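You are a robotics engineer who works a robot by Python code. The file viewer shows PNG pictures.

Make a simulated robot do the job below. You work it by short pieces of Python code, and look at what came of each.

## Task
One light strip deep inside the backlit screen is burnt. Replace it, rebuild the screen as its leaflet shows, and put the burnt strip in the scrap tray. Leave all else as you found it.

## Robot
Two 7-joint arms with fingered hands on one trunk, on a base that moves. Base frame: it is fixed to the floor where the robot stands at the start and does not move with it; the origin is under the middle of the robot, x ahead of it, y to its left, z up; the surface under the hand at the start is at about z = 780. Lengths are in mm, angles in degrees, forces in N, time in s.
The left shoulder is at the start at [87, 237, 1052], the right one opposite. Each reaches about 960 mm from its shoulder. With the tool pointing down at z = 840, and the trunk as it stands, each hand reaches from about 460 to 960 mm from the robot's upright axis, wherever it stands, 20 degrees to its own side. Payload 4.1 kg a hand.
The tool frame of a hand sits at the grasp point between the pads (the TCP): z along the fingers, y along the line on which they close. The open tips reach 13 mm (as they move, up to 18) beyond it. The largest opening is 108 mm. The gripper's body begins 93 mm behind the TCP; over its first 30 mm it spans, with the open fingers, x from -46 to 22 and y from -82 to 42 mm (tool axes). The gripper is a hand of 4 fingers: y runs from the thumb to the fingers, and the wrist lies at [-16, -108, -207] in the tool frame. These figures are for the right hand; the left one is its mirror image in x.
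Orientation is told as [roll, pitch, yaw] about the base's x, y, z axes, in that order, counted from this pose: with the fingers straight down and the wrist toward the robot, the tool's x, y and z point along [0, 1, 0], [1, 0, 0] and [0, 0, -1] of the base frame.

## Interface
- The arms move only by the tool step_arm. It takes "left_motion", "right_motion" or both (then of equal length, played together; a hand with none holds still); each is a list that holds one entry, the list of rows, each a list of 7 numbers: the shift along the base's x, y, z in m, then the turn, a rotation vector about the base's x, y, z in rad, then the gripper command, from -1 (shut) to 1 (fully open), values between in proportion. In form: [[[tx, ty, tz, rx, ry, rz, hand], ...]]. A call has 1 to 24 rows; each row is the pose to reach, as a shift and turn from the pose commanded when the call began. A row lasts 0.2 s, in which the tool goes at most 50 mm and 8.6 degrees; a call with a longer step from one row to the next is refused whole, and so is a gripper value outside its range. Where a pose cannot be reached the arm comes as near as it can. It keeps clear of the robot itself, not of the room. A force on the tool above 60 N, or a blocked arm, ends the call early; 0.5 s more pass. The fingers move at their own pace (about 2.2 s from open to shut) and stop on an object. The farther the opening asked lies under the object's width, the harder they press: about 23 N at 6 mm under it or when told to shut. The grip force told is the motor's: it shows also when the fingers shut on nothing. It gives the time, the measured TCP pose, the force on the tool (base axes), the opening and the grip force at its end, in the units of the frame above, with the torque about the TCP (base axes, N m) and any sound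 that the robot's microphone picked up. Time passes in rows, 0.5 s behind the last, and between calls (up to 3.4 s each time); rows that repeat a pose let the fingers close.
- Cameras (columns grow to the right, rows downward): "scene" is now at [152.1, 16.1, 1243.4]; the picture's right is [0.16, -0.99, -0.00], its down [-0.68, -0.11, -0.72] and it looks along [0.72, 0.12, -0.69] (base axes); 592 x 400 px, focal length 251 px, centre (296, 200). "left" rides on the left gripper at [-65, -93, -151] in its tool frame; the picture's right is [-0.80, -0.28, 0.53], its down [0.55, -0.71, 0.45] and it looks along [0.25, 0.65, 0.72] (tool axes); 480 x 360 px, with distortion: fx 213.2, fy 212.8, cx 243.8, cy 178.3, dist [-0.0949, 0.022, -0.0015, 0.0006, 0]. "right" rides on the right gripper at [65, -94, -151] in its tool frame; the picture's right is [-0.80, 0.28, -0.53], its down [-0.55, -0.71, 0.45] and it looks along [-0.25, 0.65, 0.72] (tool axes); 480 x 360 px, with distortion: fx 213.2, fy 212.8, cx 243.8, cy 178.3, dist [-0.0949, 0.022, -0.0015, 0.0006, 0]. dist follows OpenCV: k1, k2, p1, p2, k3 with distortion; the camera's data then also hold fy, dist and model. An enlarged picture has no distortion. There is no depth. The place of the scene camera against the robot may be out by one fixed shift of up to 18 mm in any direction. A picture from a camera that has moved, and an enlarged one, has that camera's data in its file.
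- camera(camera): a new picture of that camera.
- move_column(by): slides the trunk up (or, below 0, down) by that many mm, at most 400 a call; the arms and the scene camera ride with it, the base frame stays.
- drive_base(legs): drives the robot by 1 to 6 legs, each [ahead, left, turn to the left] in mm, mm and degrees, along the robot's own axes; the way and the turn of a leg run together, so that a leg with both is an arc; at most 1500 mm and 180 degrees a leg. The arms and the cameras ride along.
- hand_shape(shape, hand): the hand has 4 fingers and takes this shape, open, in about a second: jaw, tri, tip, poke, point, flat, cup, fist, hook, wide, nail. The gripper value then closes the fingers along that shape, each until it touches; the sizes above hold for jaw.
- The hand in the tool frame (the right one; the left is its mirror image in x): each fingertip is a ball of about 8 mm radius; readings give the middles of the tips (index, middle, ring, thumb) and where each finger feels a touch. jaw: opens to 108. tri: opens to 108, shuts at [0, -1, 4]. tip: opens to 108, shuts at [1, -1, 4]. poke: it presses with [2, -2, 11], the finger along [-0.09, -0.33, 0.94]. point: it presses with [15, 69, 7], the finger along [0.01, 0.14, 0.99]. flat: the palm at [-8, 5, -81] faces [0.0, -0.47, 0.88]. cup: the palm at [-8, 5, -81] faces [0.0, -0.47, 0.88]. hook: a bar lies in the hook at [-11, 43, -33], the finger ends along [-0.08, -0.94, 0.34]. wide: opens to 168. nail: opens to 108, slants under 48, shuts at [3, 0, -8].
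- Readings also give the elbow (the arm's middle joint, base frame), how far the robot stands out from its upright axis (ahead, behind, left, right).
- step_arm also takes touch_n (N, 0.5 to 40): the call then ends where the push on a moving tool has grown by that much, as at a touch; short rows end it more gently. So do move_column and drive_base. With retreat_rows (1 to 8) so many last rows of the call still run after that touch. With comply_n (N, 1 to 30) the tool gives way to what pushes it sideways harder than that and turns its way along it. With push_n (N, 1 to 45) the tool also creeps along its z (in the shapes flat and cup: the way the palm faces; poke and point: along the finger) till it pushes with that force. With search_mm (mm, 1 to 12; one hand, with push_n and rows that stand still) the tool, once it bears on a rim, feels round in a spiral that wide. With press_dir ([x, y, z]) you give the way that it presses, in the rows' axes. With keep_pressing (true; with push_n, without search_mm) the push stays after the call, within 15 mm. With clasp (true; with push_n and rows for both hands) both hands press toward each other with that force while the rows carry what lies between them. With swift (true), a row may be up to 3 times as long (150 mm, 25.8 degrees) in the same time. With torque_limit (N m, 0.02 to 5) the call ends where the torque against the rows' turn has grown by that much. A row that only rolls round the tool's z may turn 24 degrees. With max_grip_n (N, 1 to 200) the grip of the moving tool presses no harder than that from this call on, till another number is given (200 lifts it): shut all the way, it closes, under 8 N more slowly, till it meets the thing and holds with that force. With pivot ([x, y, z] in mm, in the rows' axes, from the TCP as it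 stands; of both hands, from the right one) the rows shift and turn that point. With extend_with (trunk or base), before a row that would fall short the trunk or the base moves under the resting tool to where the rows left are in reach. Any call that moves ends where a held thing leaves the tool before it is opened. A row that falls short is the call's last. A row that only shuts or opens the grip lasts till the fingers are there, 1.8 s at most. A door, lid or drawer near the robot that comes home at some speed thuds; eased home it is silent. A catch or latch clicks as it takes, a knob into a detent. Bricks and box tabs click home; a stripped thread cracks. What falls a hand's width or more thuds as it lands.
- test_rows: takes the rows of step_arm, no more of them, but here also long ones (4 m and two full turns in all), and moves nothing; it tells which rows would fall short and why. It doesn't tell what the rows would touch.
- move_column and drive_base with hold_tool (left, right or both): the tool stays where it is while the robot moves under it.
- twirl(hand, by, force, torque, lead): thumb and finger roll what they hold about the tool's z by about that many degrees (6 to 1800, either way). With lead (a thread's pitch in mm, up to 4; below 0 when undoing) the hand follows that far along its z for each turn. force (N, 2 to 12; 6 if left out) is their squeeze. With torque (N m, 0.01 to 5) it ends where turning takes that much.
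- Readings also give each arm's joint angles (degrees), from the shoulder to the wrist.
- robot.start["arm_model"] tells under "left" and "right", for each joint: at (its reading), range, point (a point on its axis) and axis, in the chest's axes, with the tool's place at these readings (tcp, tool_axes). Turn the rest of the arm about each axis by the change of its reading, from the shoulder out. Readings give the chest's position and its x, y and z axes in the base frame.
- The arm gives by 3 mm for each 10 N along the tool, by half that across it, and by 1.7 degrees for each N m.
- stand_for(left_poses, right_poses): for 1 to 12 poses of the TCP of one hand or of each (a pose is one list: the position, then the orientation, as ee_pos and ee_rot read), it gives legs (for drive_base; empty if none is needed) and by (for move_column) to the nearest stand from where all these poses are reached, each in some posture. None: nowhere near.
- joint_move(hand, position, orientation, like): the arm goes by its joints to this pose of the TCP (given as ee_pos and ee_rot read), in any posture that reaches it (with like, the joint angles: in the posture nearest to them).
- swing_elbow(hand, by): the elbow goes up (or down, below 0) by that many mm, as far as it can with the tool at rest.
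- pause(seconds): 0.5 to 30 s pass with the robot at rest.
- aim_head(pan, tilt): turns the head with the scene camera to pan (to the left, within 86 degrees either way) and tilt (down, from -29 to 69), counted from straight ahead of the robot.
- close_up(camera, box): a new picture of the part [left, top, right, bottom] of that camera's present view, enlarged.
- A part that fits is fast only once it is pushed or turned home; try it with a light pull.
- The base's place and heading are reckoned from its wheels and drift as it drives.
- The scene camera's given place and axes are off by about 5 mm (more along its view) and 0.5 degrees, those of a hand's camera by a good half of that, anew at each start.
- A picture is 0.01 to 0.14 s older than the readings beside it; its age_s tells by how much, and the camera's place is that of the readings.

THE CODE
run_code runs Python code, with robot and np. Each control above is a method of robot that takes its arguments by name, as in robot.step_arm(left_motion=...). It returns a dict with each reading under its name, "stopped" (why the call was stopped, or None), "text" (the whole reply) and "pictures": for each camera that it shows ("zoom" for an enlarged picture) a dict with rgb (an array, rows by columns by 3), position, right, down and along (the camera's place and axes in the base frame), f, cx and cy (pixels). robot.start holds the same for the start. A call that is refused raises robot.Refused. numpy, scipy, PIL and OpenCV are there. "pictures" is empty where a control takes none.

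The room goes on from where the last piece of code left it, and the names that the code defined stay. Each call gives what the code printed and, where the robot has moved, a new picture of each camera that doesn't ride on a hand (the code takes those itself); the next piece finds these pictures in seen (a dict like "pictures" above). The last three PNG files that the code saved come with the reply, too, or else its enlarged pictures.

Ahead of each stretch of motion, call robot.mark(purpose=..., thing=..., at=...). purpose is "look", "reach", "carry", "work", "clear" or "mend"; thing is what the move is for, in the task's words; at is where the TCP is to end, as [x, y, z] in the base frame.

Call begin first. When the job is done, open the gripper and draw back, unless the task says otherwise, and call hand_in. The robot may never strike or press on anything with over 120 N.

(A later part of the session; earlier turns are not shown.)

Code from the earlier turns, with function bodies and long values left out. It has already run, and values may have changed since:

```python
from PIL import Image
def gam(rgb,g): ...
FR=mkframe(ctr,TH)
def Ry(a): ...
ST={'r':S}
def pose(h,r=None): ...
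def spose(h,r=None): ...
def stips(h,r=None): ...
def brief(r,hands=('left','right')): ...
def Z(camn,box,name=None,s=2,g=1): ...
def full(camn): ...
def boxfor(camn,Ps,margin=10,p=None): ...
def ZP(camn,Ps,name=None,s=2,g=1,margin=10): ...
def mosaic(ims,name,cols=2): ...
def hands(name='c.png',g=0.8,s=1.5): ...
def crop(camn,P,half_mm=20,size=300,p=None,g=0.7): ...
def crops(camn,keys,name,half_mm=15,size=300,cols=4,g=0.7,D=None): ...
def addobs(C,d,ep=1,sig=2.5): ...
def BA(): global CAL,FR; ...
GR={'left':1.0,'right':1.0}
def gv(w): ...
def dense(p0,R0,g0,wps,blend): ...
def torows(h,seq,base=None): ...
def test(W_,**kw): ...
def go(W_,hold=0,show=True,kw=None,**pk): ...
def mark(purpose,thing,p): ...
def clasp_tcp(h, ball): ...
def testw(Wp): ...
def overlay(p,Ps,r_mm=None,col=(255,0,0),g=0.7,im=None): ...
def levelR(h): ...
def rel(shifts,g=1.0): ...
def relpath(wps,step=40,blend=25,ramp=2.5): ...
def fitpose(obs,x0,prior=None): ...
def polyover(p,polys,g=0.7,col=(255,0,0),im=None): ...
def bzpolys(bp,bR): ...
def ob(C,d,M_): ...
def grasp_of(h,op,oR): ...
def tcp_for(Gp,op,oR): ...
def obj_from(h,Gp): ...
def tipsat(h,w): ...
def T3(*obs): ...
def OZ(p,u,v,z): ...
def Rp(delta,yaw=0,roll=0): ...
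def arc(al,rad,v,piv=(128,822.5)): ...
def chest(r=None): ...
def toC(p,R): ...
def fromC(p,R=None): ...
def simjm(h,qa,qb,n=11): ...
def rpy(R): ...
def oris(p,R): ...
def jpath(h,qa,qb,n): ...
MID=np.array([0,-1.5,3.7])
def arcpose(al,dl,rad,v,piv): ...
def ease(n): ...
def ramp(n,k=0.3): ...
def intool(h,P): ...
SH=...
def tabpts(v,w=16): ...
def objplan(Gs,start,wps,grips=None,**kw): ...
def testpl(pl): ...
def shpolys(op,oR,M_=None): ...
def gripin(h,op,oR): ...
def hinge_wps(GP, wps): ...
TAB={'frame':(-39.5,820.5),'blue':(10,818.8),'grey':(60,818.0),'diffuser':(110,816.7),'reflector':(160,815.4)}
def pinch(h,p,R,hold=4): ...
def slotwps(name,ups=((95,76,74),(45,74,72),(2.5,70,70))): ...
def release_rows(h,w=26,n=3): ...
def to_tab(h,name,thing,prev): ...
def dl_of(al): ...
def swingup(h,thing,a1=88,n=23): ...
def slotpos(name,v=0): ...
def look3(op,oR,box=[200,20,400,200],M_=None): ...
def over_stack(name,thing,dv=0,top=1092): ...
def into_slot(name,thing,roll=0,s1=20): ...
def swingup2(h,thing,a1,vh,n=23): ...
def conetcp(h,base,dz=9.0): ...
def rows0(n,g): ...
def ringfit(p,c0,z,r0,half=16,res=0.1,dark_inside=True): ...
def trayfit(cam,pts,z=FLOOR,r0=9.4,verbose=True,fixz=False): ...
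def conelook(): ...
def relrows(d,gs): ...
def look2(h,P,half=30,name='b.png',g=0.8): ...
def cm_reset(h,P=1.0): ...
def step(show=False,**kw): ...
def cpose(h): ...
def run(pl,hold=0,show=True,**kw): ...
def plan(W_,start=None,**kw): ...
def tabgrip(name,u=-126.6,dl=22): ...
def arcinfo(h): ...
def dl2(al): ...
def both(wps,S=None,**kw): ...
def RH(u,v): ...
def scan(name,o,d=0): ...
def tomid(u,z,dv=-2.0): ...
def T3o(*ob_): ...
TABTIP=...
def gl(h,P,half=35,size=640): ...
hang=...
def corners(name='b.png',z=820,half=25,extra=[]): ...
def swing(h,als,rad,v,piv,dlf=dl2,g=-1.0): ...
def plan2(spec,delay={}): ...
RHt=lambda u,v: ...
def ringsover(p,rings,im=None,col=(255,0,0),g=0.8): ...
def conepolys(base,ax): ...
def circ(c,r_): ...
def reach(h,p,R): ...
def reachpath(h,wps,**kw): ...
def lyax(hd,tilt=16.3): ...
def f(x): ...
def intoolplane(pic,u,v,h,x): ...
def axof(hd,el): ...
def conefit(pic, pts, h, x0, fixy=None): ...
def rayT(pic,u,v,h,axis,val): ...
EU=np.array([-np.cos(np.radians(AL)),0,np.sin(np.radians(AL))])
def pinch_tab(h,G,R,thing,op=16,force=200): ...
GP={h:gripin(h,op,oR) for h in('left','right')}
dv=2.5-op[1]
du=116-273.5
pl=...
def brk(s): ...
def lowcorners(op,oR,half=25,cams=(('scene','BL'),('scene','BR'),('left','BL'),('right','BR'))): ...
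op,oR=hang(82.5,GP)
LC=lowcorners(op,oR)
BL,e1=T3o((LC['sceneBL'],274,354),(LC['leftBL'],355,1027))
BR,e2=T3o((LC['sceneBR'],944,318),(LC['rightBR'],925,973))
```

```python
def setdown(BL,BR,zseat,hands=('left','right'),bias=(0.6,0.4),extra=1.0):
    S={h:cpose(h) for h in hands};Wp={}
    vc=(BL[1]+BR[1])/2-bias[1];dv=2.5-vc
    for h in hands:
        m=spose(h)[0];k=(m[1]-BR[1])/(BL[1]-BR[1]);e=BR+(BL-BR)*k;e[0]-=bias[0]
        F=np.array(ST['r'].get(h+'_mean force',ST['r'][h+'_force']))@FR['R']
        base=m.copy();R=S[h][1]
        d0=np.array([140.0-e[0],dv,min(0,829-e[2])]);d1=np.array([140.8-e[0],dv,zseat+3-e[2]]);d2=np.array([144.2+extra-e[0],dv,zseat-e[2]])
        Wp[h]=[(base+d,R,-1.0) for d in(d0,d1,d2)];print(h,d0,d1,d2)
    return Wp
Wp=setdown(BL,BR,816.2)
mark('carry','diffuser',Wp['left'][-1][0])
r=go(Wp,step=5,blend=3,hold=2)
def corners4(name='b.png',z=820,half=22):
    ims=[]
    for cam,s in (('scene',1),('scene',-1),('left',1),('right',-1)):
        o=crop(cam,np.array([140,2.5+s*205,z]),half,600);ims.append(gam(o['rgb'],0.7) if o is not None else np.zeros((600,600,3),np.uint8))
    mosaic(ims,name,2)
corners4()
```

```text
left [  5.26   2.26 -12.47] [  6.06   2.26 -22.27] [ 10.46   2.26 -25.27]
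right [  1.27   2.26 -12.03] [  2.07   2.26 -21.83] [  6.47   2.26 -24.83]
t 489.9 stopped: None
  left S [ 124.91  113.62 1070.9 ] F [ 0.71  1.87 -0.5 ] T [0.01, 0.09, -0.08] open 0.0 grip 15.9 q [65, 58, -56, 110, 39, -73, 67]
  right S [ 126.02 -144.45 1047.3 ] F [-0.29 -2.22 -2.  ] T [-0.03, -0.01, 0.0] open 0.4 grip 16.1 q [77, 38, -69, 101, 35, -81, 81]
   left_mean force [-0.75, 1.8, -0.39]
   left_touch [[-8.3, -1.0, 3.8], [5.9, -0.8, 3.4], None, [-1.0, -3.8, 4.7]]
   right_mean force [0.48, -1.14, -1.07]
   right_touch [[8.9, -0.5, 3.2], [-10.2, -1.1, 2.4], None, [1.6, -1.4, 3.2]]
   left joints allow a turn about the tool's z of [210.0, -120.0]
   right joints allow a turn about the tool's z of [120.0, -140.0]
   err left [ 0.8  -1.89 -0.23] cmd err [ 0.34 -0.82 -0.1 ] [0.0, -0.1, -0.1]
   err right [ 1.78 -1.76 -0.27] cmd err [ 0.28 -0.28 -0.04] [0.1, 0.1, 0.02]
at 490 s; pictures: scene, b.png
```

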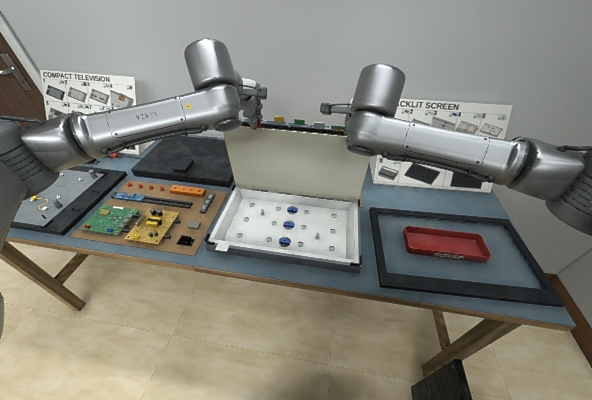

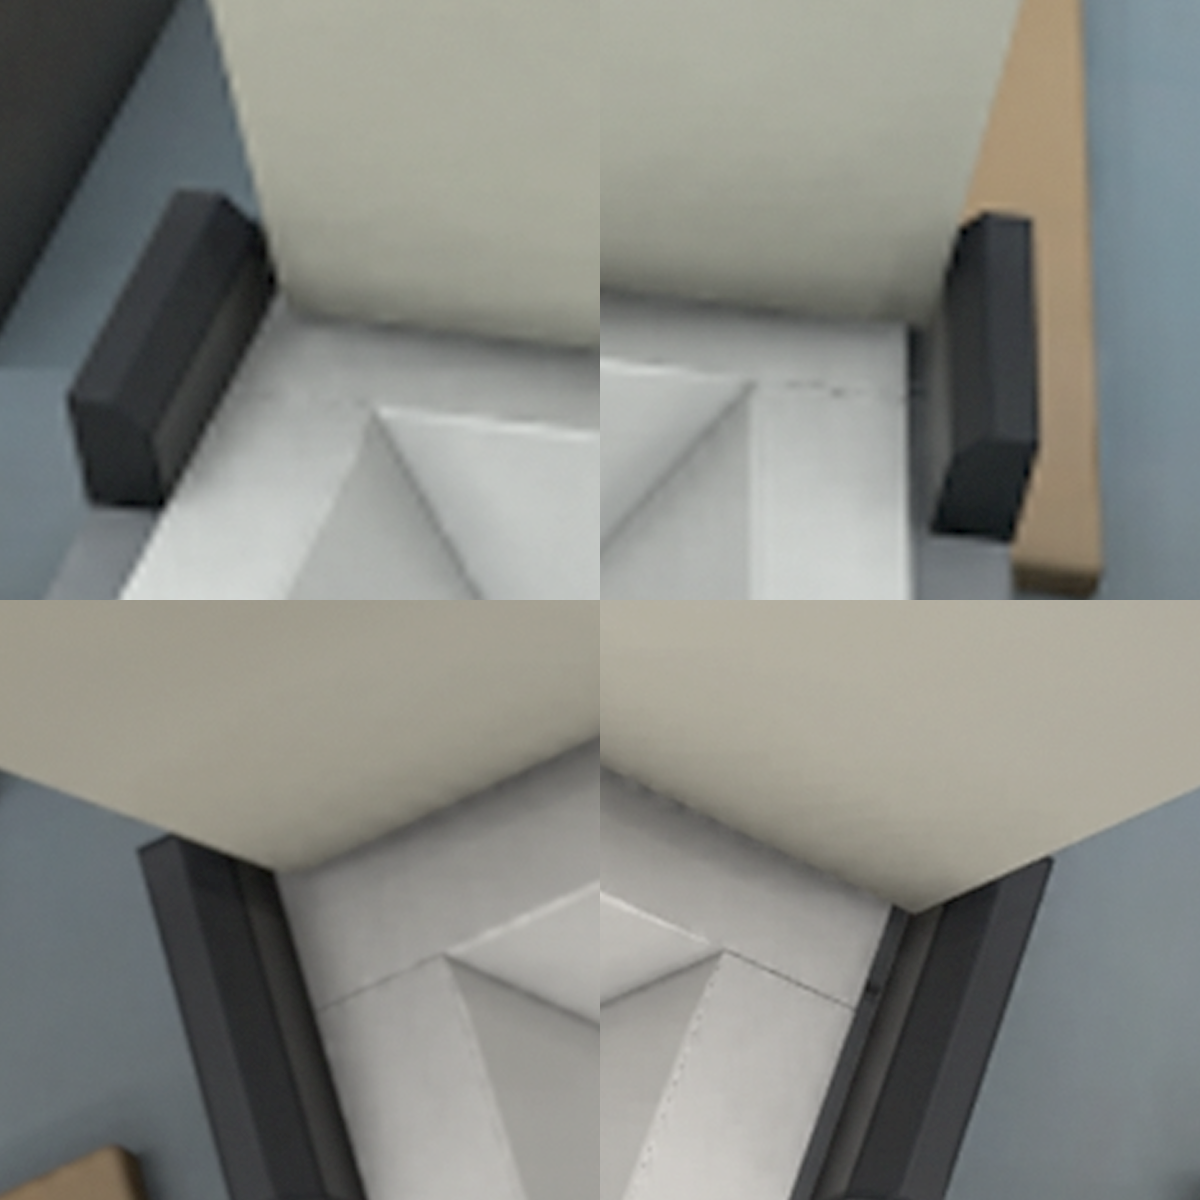

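```python
def swing2(h,als,rad,v,z0,thk,dlf):
    out=[]
    for a in als:
        piv=(143.4,z0+thk/2*np.cos(np.radians(a)));out.append((*arcpose(a,dlf(a),rad,v,piv),-1.0))
    return out
dl3=lambda a: float(np.interp(a,[14,24,70,86],[22,26,70,76]))
mL=spose('left')[0]+spose('left')[1]@MID;mR=spose('right')[0]+spose('right')[1]@MID
als=[83,79,75,72]
Wp={'left':swing2('left',als,251.0,mL[1]+0.5,815.9,1.6,dl3),'right':swing2('right',als,227.5,mR[1]+0.3,815.9,1.6,lambda a:dl3(a)+1)}
mark('carry','diffuser',Wp['left'][-1][0])
r=go(Wp,step=14,blend=3,ramp=2)
if not r['stopped'] and max(np.linalg.norm(r[h+'_force']) for h in('left','right'))<7:
    pR,RR_=cpose('right');up=pR-RR_[:,2]*30
    r=run({'right':[(pR,RR_,gv(16)),(pR,RR_,gv(16)),(pR-RR_[:,2]*7,RR_,gv(20)),(pR-RR_[:,2]*18,RR_,gv(22)),(up,RR_,gv(22))]},max_grip_n=200)
    WAITR=np.array([30,-335,960.])
    pl=plan2({'left':(swing2('left',np.linspace(70,8,25),251.0,112.3,815.9,1.6,dl3),dict(step=19,blend=3,ramp=3)),
              'right':([(up+[-12,-60,22],RR_,gv(22)),(np.array([40,-315,1060.]),Rp(76),gv(22)),(WAITR,Rp(78),gv(22))],dict(step=24,blend=25,ramp=2.5))})
    if not r['stopped'] and testpl(pl):
        mark('carry','diffuser',pl['left'][-1][0])
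        r=run(pl,hold=1)
        op,oR=np.array([143.4,2.5,816.7]),Ry(8)
        b=Z('scene',[190,160,390,290],None,2.2);Image.fromarray(polyover(b,shpolys(op,oR))).save('a.png')
        corners4()
```

```text
t 491.8 stopped: None
  left S [  66.01  112.43 1061.1 ] F [-1.11  3.4   2.4 ] T [0.01, -0.03, -0.02] open 0.0 grip 15.8 q [58, 63, -56, 123, 28, -76, 76]
  right S [  72.52 -144.87 1037.1 ] F [0.47 0.16 1.1 ] T [-0.03, -0.03, 0.01] open 0.4 grip 16.0 q [73, 40, -71, 113, 25, -88, 88]
   left_touch [[-10.0, -0.5, 3.2], [7.1, -0.5, 3.1], None, [-1.2, -1.8, 2.9]]
   right_touch [[8.8, -1.1, 5.1], [-10.0, -1.4, 3.8], None, [1.4, -1.9, 2.0]]
   left joints allow a turn about the tool's z of [240.0, -90.0]
   right joints allow a turn about the tool's z of [80.0, -250.0]
   err left [-0.03 -1.69  2.25] cmd err [-0.   -0.06  0.08] [0.19, -0.35, 0.11]
   err right [-0.85 -0.71  0.6 ] cmd err [-0.49 -0.41  0.35] [-0.19, -0.05, 0.08]
t 494.2 stopped: None
  right S [  64.93 -144.63 1066.2 ] F [ 0.54 -0.28 -0.3 ] T [0.01, 0.04, 0.0] open 22.6 grip 0.0 q [75, 40, -69, 116, 28, -90, 88]
   left_touch [[-9.2, -1.5, 4.0], [6.9, -1.0, 3.6], None, [-1.2, -2.1, 2.8]]
   right joints allow a turn about the tool's z of [80.0, -250.0]
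   err right [ 1.47 -0.15  0.88] cmd err [ 0.55 -0.06  0.33] [0.0, -0.0, -0.1]
18 rows: every row is in reach
t 498.6 stopped: None
  left S [-108.7   110.83  854.1 ] F [-2.56  3.14  0.8 ] T [0.06, -0.09, 0.03] open 0.0 grip 16.2 q [13, 53, -69, 108, -84, -75, 123]
  right S [  29.46 -334.92  960.2 ] F [-0.41 -0.29  0.1 ] T [-0.02, -0.03, 0.0] open 22.4 grip 0.0 q [54, 64, -66, 124, 25, -71, 82]
   left_touch [[-8.8, -2.3, 4.5], [3.8, -1.1, 9.2], None, [-1.2, -3.5, 2.5]]
   left joints allow a turn about the tool's z of [270.0, -160.0]
   right joints allow a turn about the tool's z of [90.0, -60.0]
   err left [-0.67 -1.47 -0.3 ] cmd err [-0.13 -0.27 -0.06] [-0.04, -0.0, 0.05]
   err right [-0.54  0.08  0.2 ] cmd err [-0.3   0.04  0.11] [0.29, -0.3, 0.0]
at 499 s; pictures: scene, a.png, b.png
```

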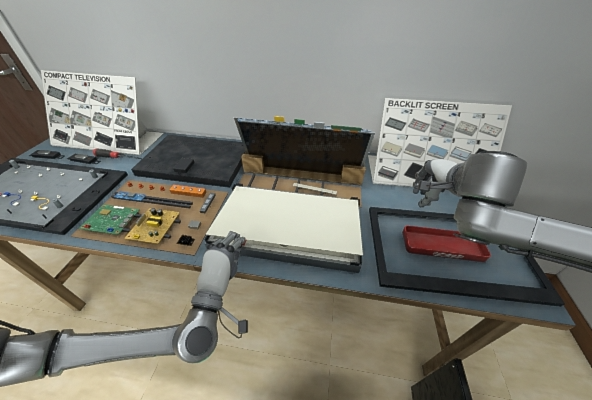

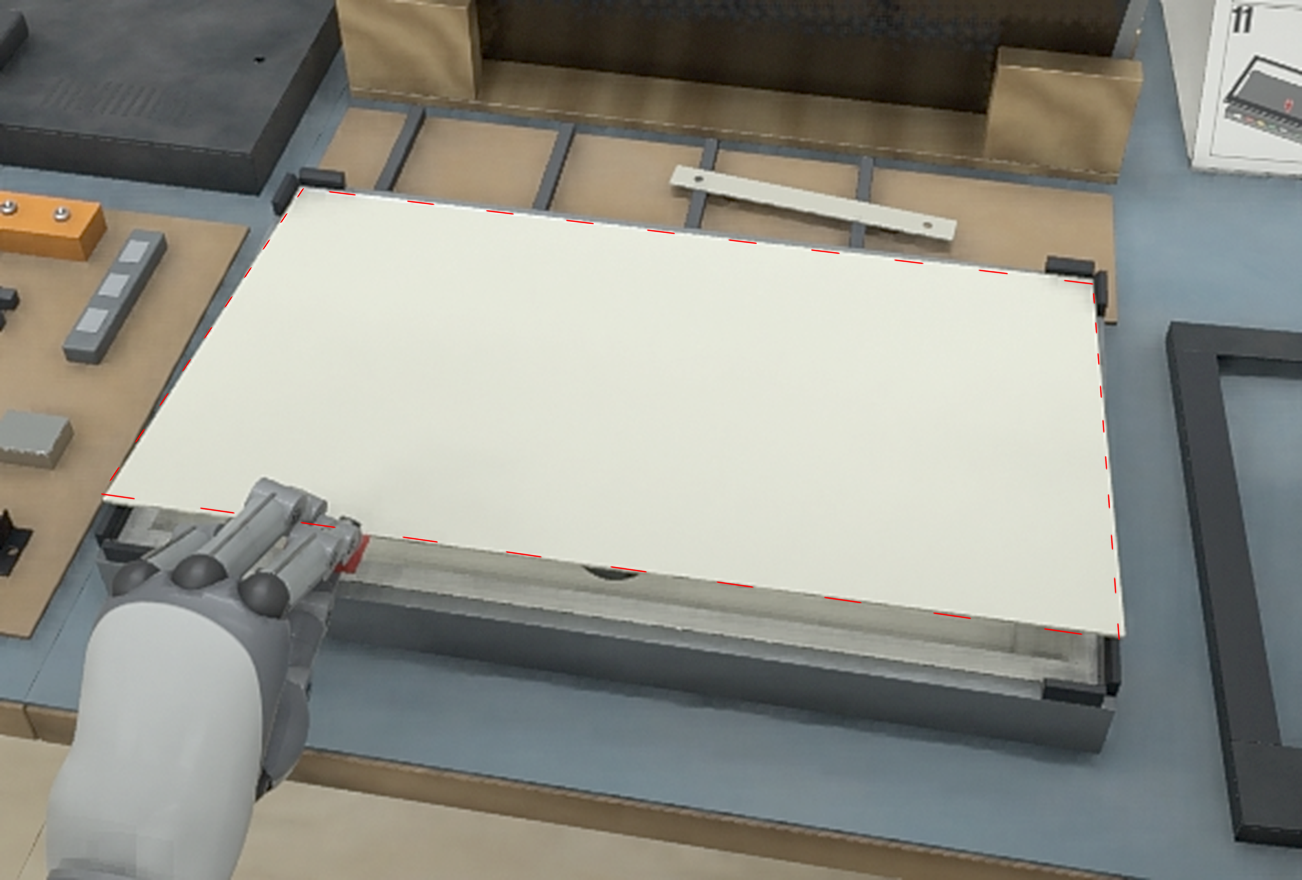

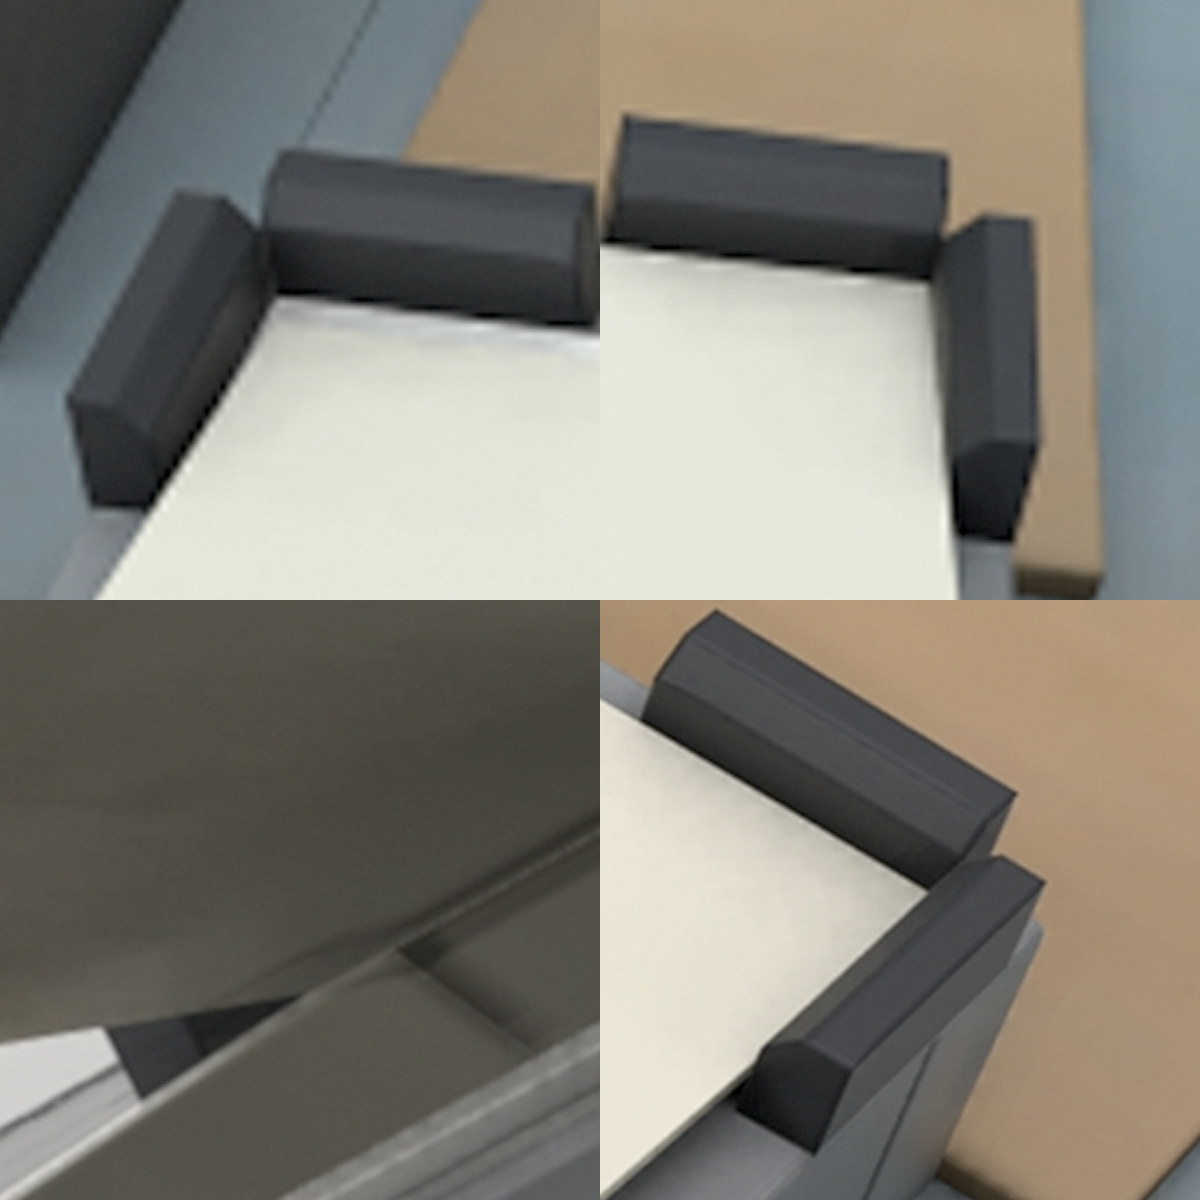

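```python
pl=plan({'left':swing2('left',[6.5,4,2,0.3],251.4,113.7,815.9,1.6,dl3)},step=6,blend=2,ramp=1.5)
mark('carry','diffuser',pl['left'][-1][0])
r=run(pl,hold=1,touch_n=8)
m=spose('left')[0]+spose('left')[1]@MID;print(m,stips('left')[3])
def corners_all(name='b.png',z=819,half=18,extra=[]):
    ims=[]
    for cam,P in (('scene',(140,207)),('scene',(140,-202)),('right',(140,-202)),('scene',(-94,207)),('scene',(-94,-202)),('right',(-94,-202))):
        o=crop(cam,np.array([*P,z]),half,500);ims.append(gam(o['rgb'],0.75) if o is not None else np.zeros((500,500,3),np.uint8))
    mosaic(ims+extra,name,3)
corners_all(extra=[gl('left',m,45,500),gl('left',[-98,-60,816],60,500)])
```

```text
t 500.6 stopped: stopped in row 8 (left hand): the force on the tool changed by as much as was asked; the commanded pose now lies on the row's line, as far along as the tool got
  left S [-110.52  112.04  829.3 ] F [-1.39  0.24 -0.3 ] T [-0.04, -0.16, 0.02] open 0.0 grip 15.3 q [12, 51, -70, 103, -86, -75, 127]
   left_touch [[-8.6, -1.2, 5.7], [3.1, -0.3, 10.3], None, [-1.2, -5.7, -0.2]]
   left joints allow a turn about the tool's z of [270.0, -160.0]
   stopped in row 8 (left hand) the force on the tool changed by as much as was asked; the commanded pose now lies on the row's line, as far along as the tool got
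   err left [ 0.35 -1.66  8.51] cmd err [ 0.35 -1.66  8.51] [-0.04, -0.1, 0.05]
[-107.64  112.04  826.53] [-111.29  110.64  819.05]
at 501 s; pictures: scene, b.png
```

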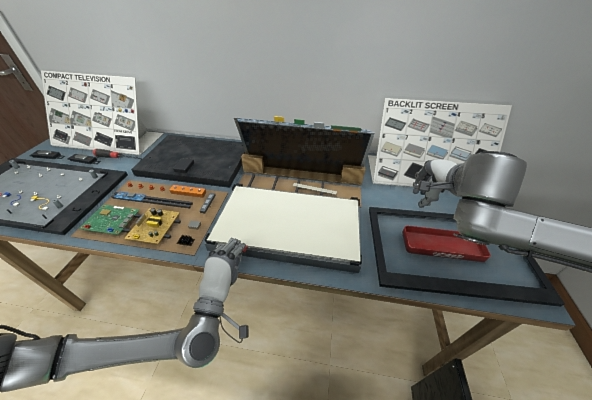

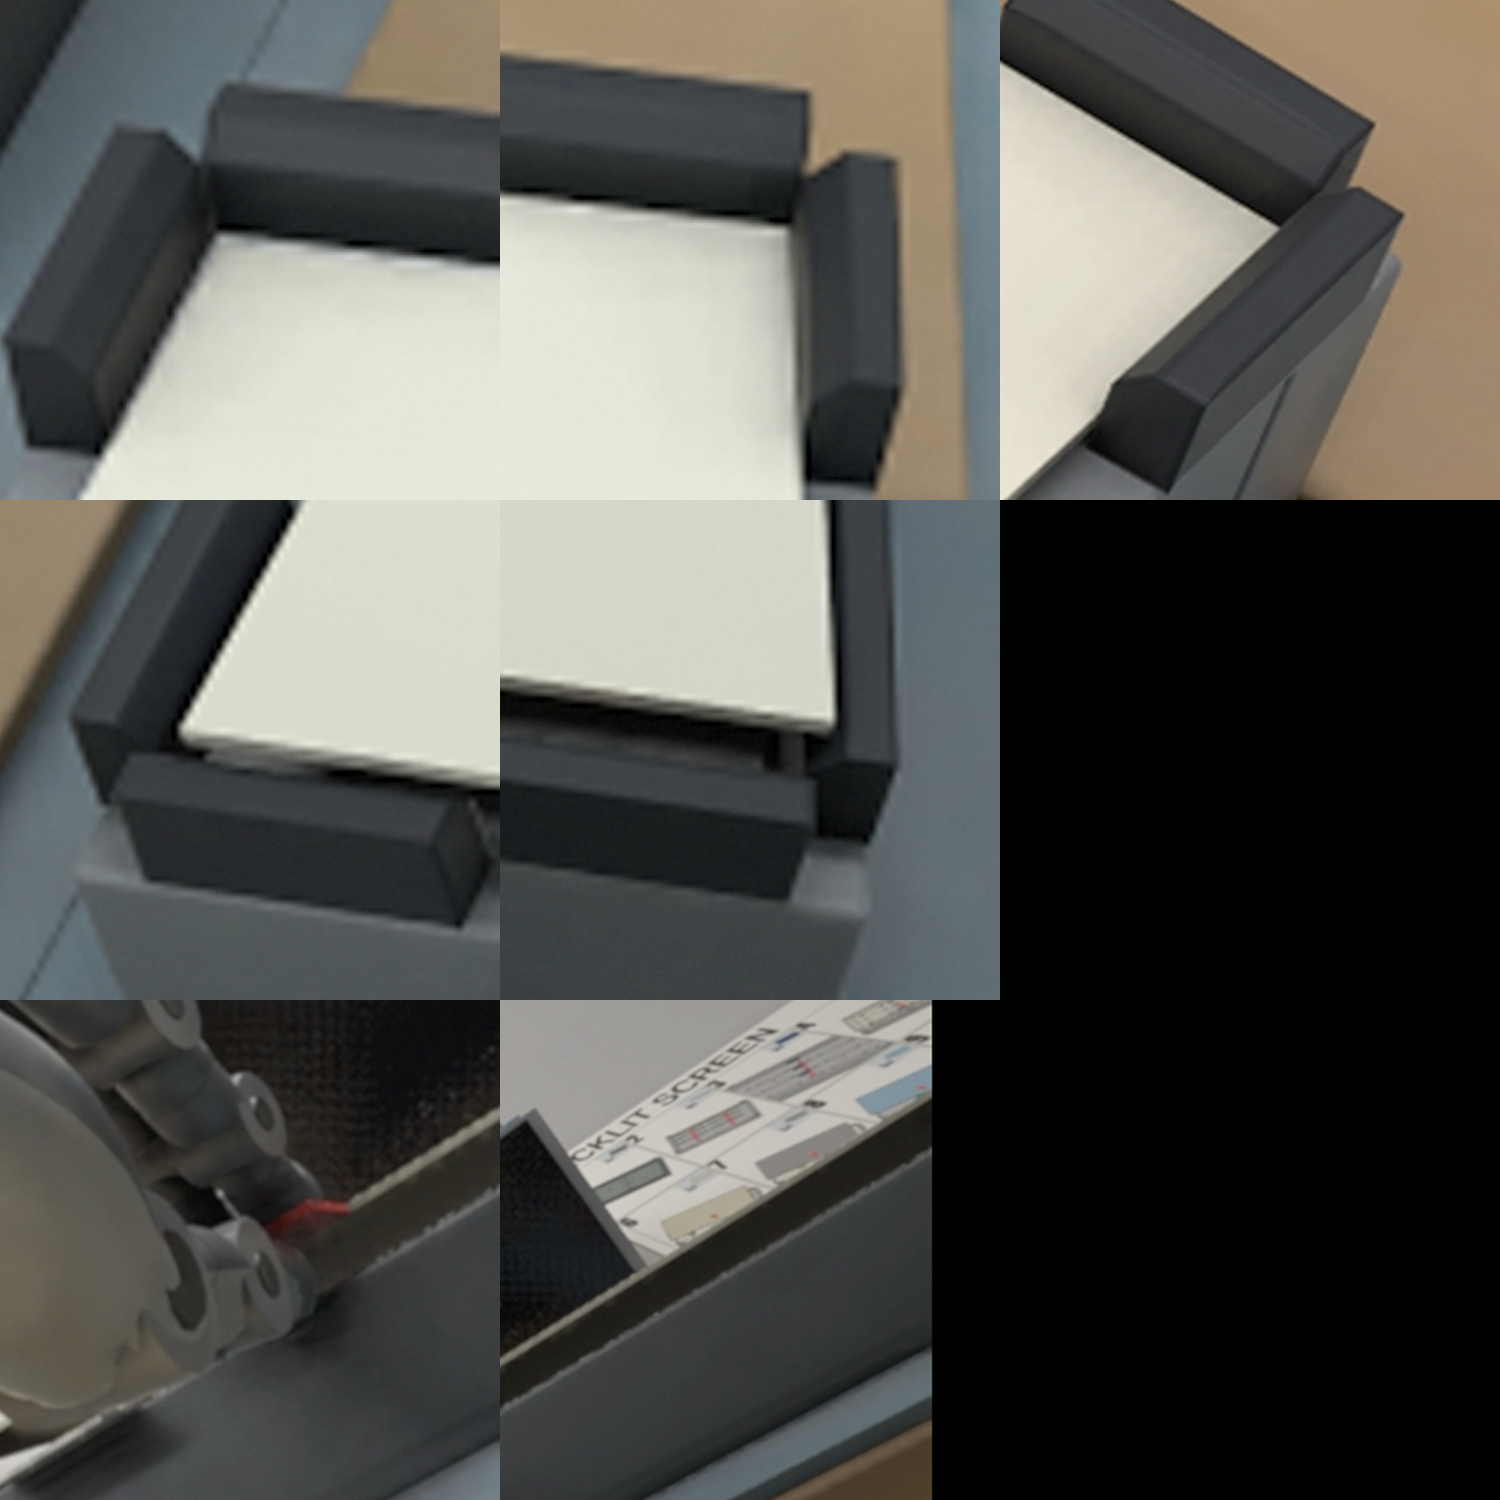

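```python
pl=plan({'left':[(np.array([-112.2,113.2,827.5]),Rp(22),-1.0),(np.array([-112.4,113.3,820.2]),Rp(22),-1.0)]},step=3,blend=1,ramp=1)
r=run(pl,hold=1,touch_n=8)
m=spose('left')[0]+spose('left')[1]@MID;print(m,stips('left')[3])
corners_all(extra=[gl('left',m,45,500),gl('left',[-98,-60,816],60,500)])
```

```text
t 502.3 stopped: stopped in row 6 (left hand): the force on the tool changed by as much as was asked; the commanded pose now lies on the row's line, as far along as the tool got
  left S [-111.58  113.96  825.1 ] F [ 1.07  0.39 -1.7 ] T [-0.01, -0.22, 0.02] open 0.0 grip 15.8 q [12, 51, -70, 102, -86, -75, 128]
   left_touch [[-8.8, 0.4, 6.0], [5.1, 0.8, 9.9], None, [-1.5, -5.0, -1.1]]
   left joints allow a turn about the tool's z of [260.0, -150.0]
   stopped in row 6 (left hand) the force on the tool changed by as much as was asked; the commanded pose now lies on the row's line, as far along as the tool got
   err left [0.82 0.66 4.9 ] cmd err [0.82 0.66 4.9 ] [-0.15, -0.2, -0.13]
[-108.7   113.95  822.33] [-112.32  112.64  815.71]
at 502 s; pictures: scene, b.png
```

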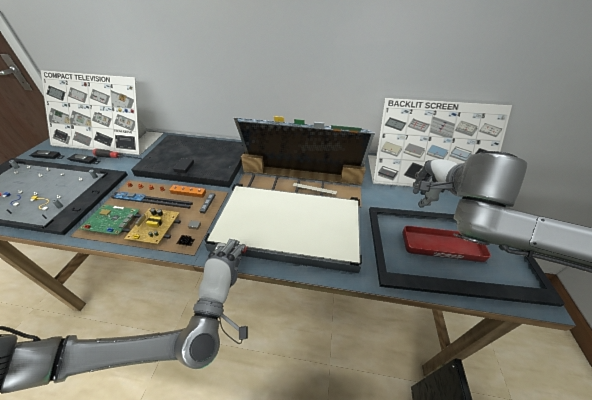

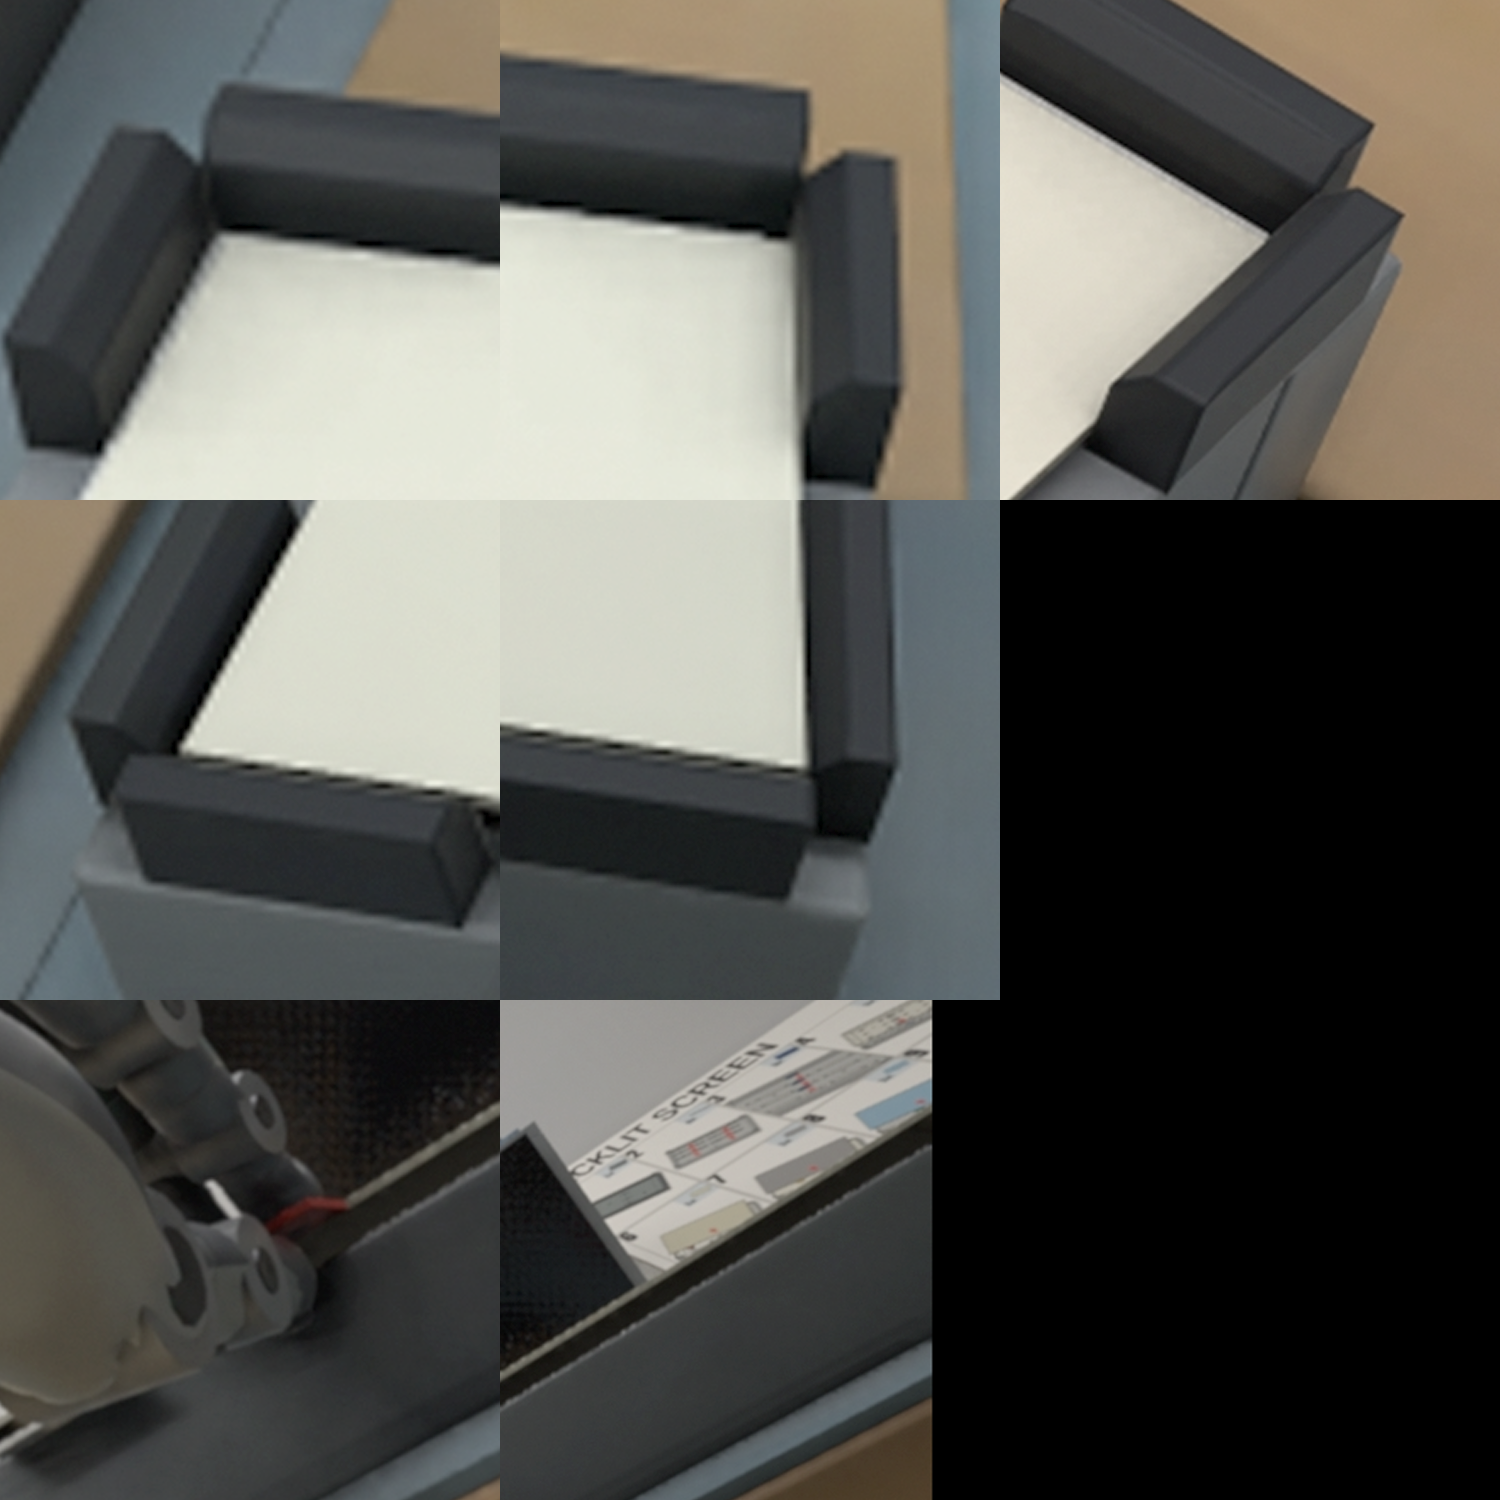

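```python
def release_and_hover(name,depth=7.8,op=14,RLh=Rp(74)):
    p,R=cpose('left')
    G=TABTIP[name]-EU*depth-RLh@MID;hov=G-RLh[:,2]*24
    pl={'left':[(p,R,gv(op))]*2};GR['left']=gv(op)
    v=G[1]
    pl['left']+=plan({'left':[(p+[-22,0,0],R,gv(op)),(p+[-36,0,40],Rp(30),gv(18)),(np.array([30,(v+p[1])/2,1010.]),Rp(60),gv(20)),(np.array([170,v,1082.]),RLh,gv(20)),(hov,RLh,gv(20))]},step=36,blend=22,ramp=2.5)['left']
    if not testpl(pl): return None,G
    mark('reach',{'grey':'grey sheet','blue':'blue sheet','frame':'middle frame'}[name],hov)
    r=run(pl,hold=1,max_grip_n=200)
    return r,G
r,GL=release_and_hover('grey')
def tabcheck(name):
    o=crop('left',TABTIP[name],25,500);o2=crop('scene',TABTIP[name],25,500)
    P=[TABTIP[name]+[0,s*16,0] for s in(-1,1)]
    return [overlay(x,P,g=0.8) if x is not None else np.zeros((500,500,3),np.uint8) for x in(o,o2)]
corners_all(extra=tabcheck('grey')+[gl('scene',[-108,135,816],50,500)])
```

```text
19 rows: every row is in reach
t 508.1 stopped: None
  left S [ 219.5    73.27 1064.  ] F [ 0.19 -0.06  0.8 ] T [-0.01, 0.01, 0.0] open 19.4 grip 0.1 q [69, 44, -56, 87, 35, -67, 60]
   left joints allow a turn about the tool's z of [90.0, -100.0]
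   err left [-0.58  3.17 -1.05] cmd err [-0.51  2.78 -0.92] [0.29, -0.2, 0.12]
at 508 s; pictures: scene, b.png
```

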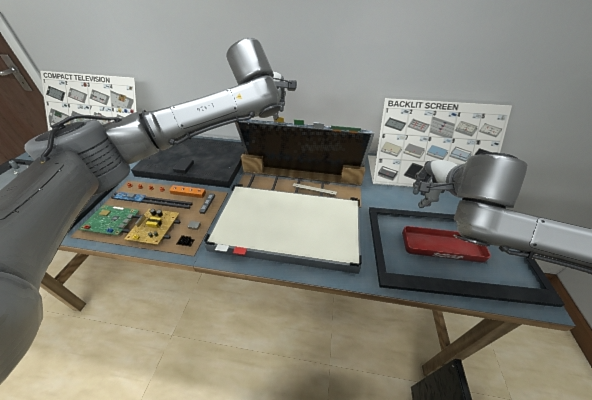

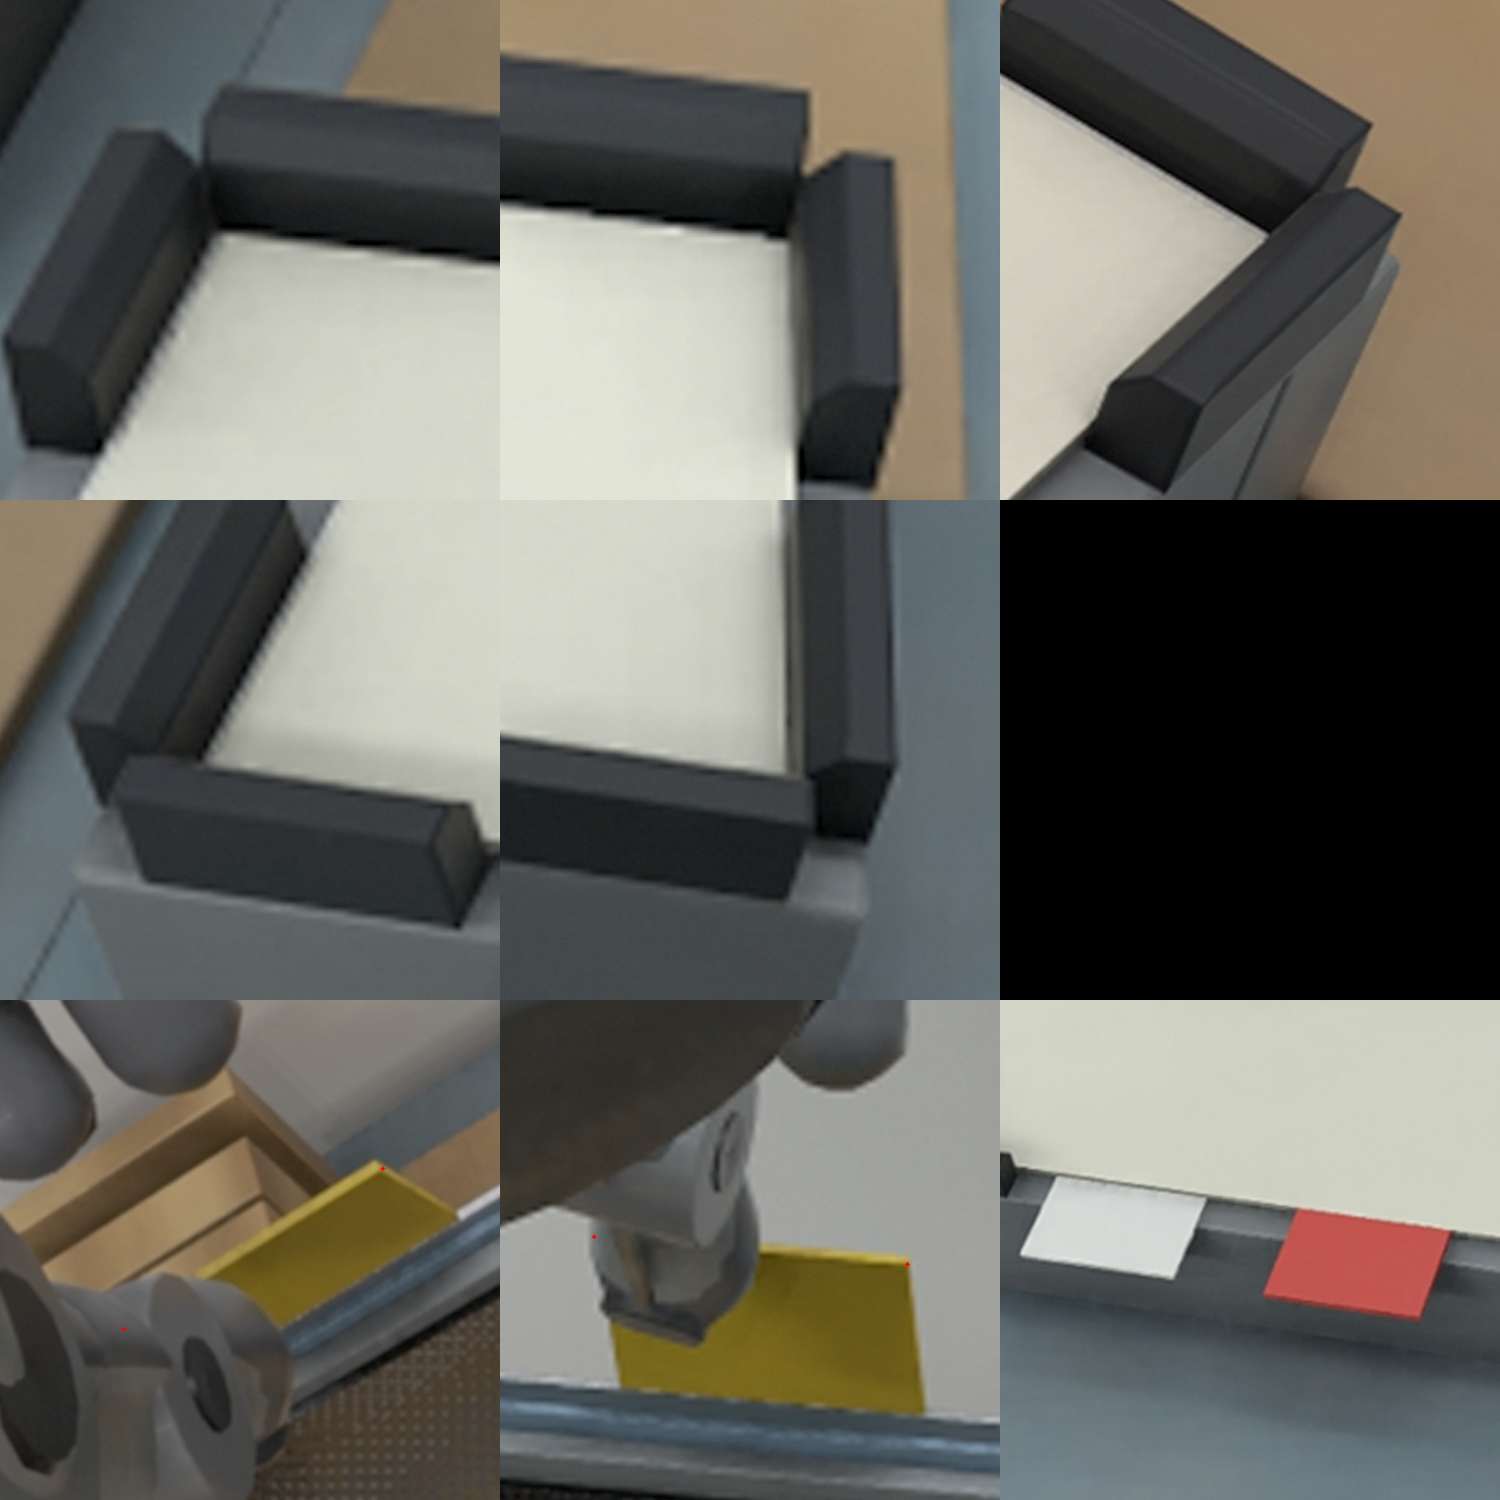

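```python
RL=Rp(74)
r=pinch_tab('left',GL+[0.5,0,0.3],RL,'grey sheet',force=200)
m=spose('left')[0]+spose('left')[1]@MID;print(m,'depth',(TABTIP['grey']+[0.5,0,0.3]-m)@EU)
mosaic([gl('left',m),gl('scene',m)],'b.png',2)
```

```text
t 509.5 stopped: None
  left S [ 227.39   67.78 1043.1 ] F [-0.16  0.16 -0.1 ] T [0.02, -0.02, 0.03] open 17.3 grip 0.0 q [69, 43, -58, 85, 34, -64, 61]
   left joints allow a turn about the tool's z of [90.0, -90.0]
   err left [ 0.2  -2.32  0.82] cmd err [ 0.1  -1.1   0.39] [-0.1, -0.3, 0.11]
t 510.9 stopped: None
  left S [ 227.55   67.63 1042.8 ] F [ 0.44  0.38 -0.5 ] T [0.0, 0.01, -0.13] open 0.7 grip 23.3 q [69, 43, -58, 85, 34, -64, 61]
   left_mean force [-0.32, -0.15, -0.08]
   left_touch [[-7.4, -1.4, 4.3], [14.3, -1.1, 3.2], None, [0.1, -3.2, 2.0]]
   right_mean force [0.19, 0.3, 0.03]
   left joints allow a turn about the tool's z of [90.0, -90.0]
[[ 232.04   60.42 1040.28]
 [ 232.72   81.42 1041.14]
 [ 220.6    66.61 1037.02]]
[ 227.15   67.62 1038.83] depth 7.450121743867146
at 511 s; pictures: scene, b.png
```

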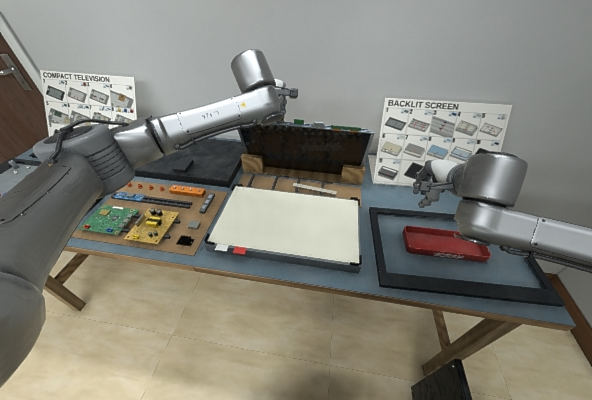

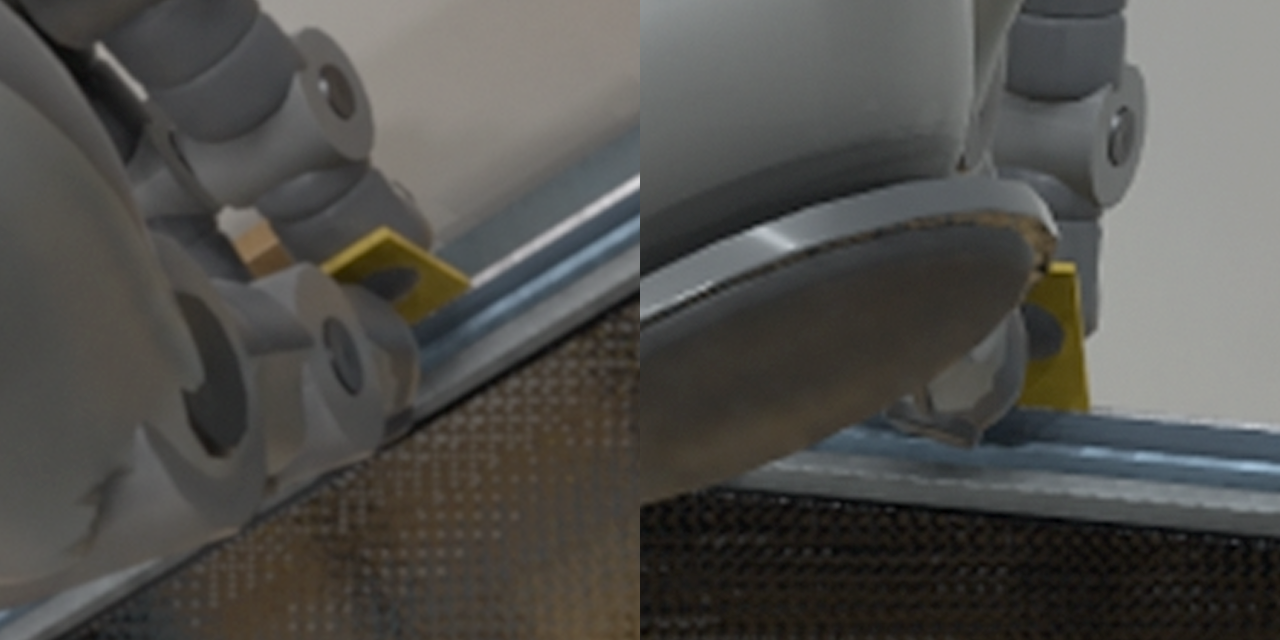

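```python
def carry_one(name,vtab_rack,thing,force=16,um=116,zedge=848,rad=254.0,dl=76):
    p,R=cpose('left');m=spose('left')[0]+spose('left')[1]@MID
    gv_=m[1]-(vtab_rack-TAB[name][0]);vm=2.5+gv_        # grip offset from the sheet's centre
    R1=Rp(dl);v0=m[1]
    pts=[(m[0]+22,v0,m[2]+9),(268,v0,1068),(280,v0,1125),(276,v0,1205),(258,v0,1288),(228,(v0+vm)/2,1328),(150,vm,1326),(um,vm,1245),(um,vm,zedge+rad)]
    pl=plan({'left':[(np.array(q)-R1@MID,R1,-1.0) for q in pts]},step=28,blend=26,ramp=3.5)
    if not testpl(pl): return None,None
    mark('carry',thing,pl['left'][-1][0])
    r=run(pl,hold=2,max_grip_n=force)
    return r,{'left':np.array([-rad,gv_,0])}
r,GP=carry_one('grey',70.1,'grey sheet')
op,oR=hang(83,GP);print(op,GP)
b,l,rr=look3(op,oR,[190,90,390,260])
```

```text
26 rows: every row is in reach
t 519.0 stopped: None
  left S [ 118.32   61.53 1105.8 ] F [-0.38  0.12 -0.1 ] T [0.05, -0.01, -0.03] open 0.0 grip 16.1 q [70, 53, -54, 110, 40, -81, 68]
   left_mean force [-0.04, 0.18, -0.27]
   left_touch [[-9.3, -1.7, 3.4], [8.4, -1.1, 2.6], None, [-0.9, -1.9, 2.9]]
   right_mean force [-0.09, -0.06, 0.11]
   left joints allow a turn about the tool's z of [210.0, -110.0]
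   err left [ 1.76  1.52 -0.15] cmd err [1.1  0.67 0.22] [0.1, 0.3, -0.23]
[148.69   4.03 849.74] {'left': array([-254.  ,   57.52,    0.  ])}
at 519 s; pictures: scene, a.png, b.png
```

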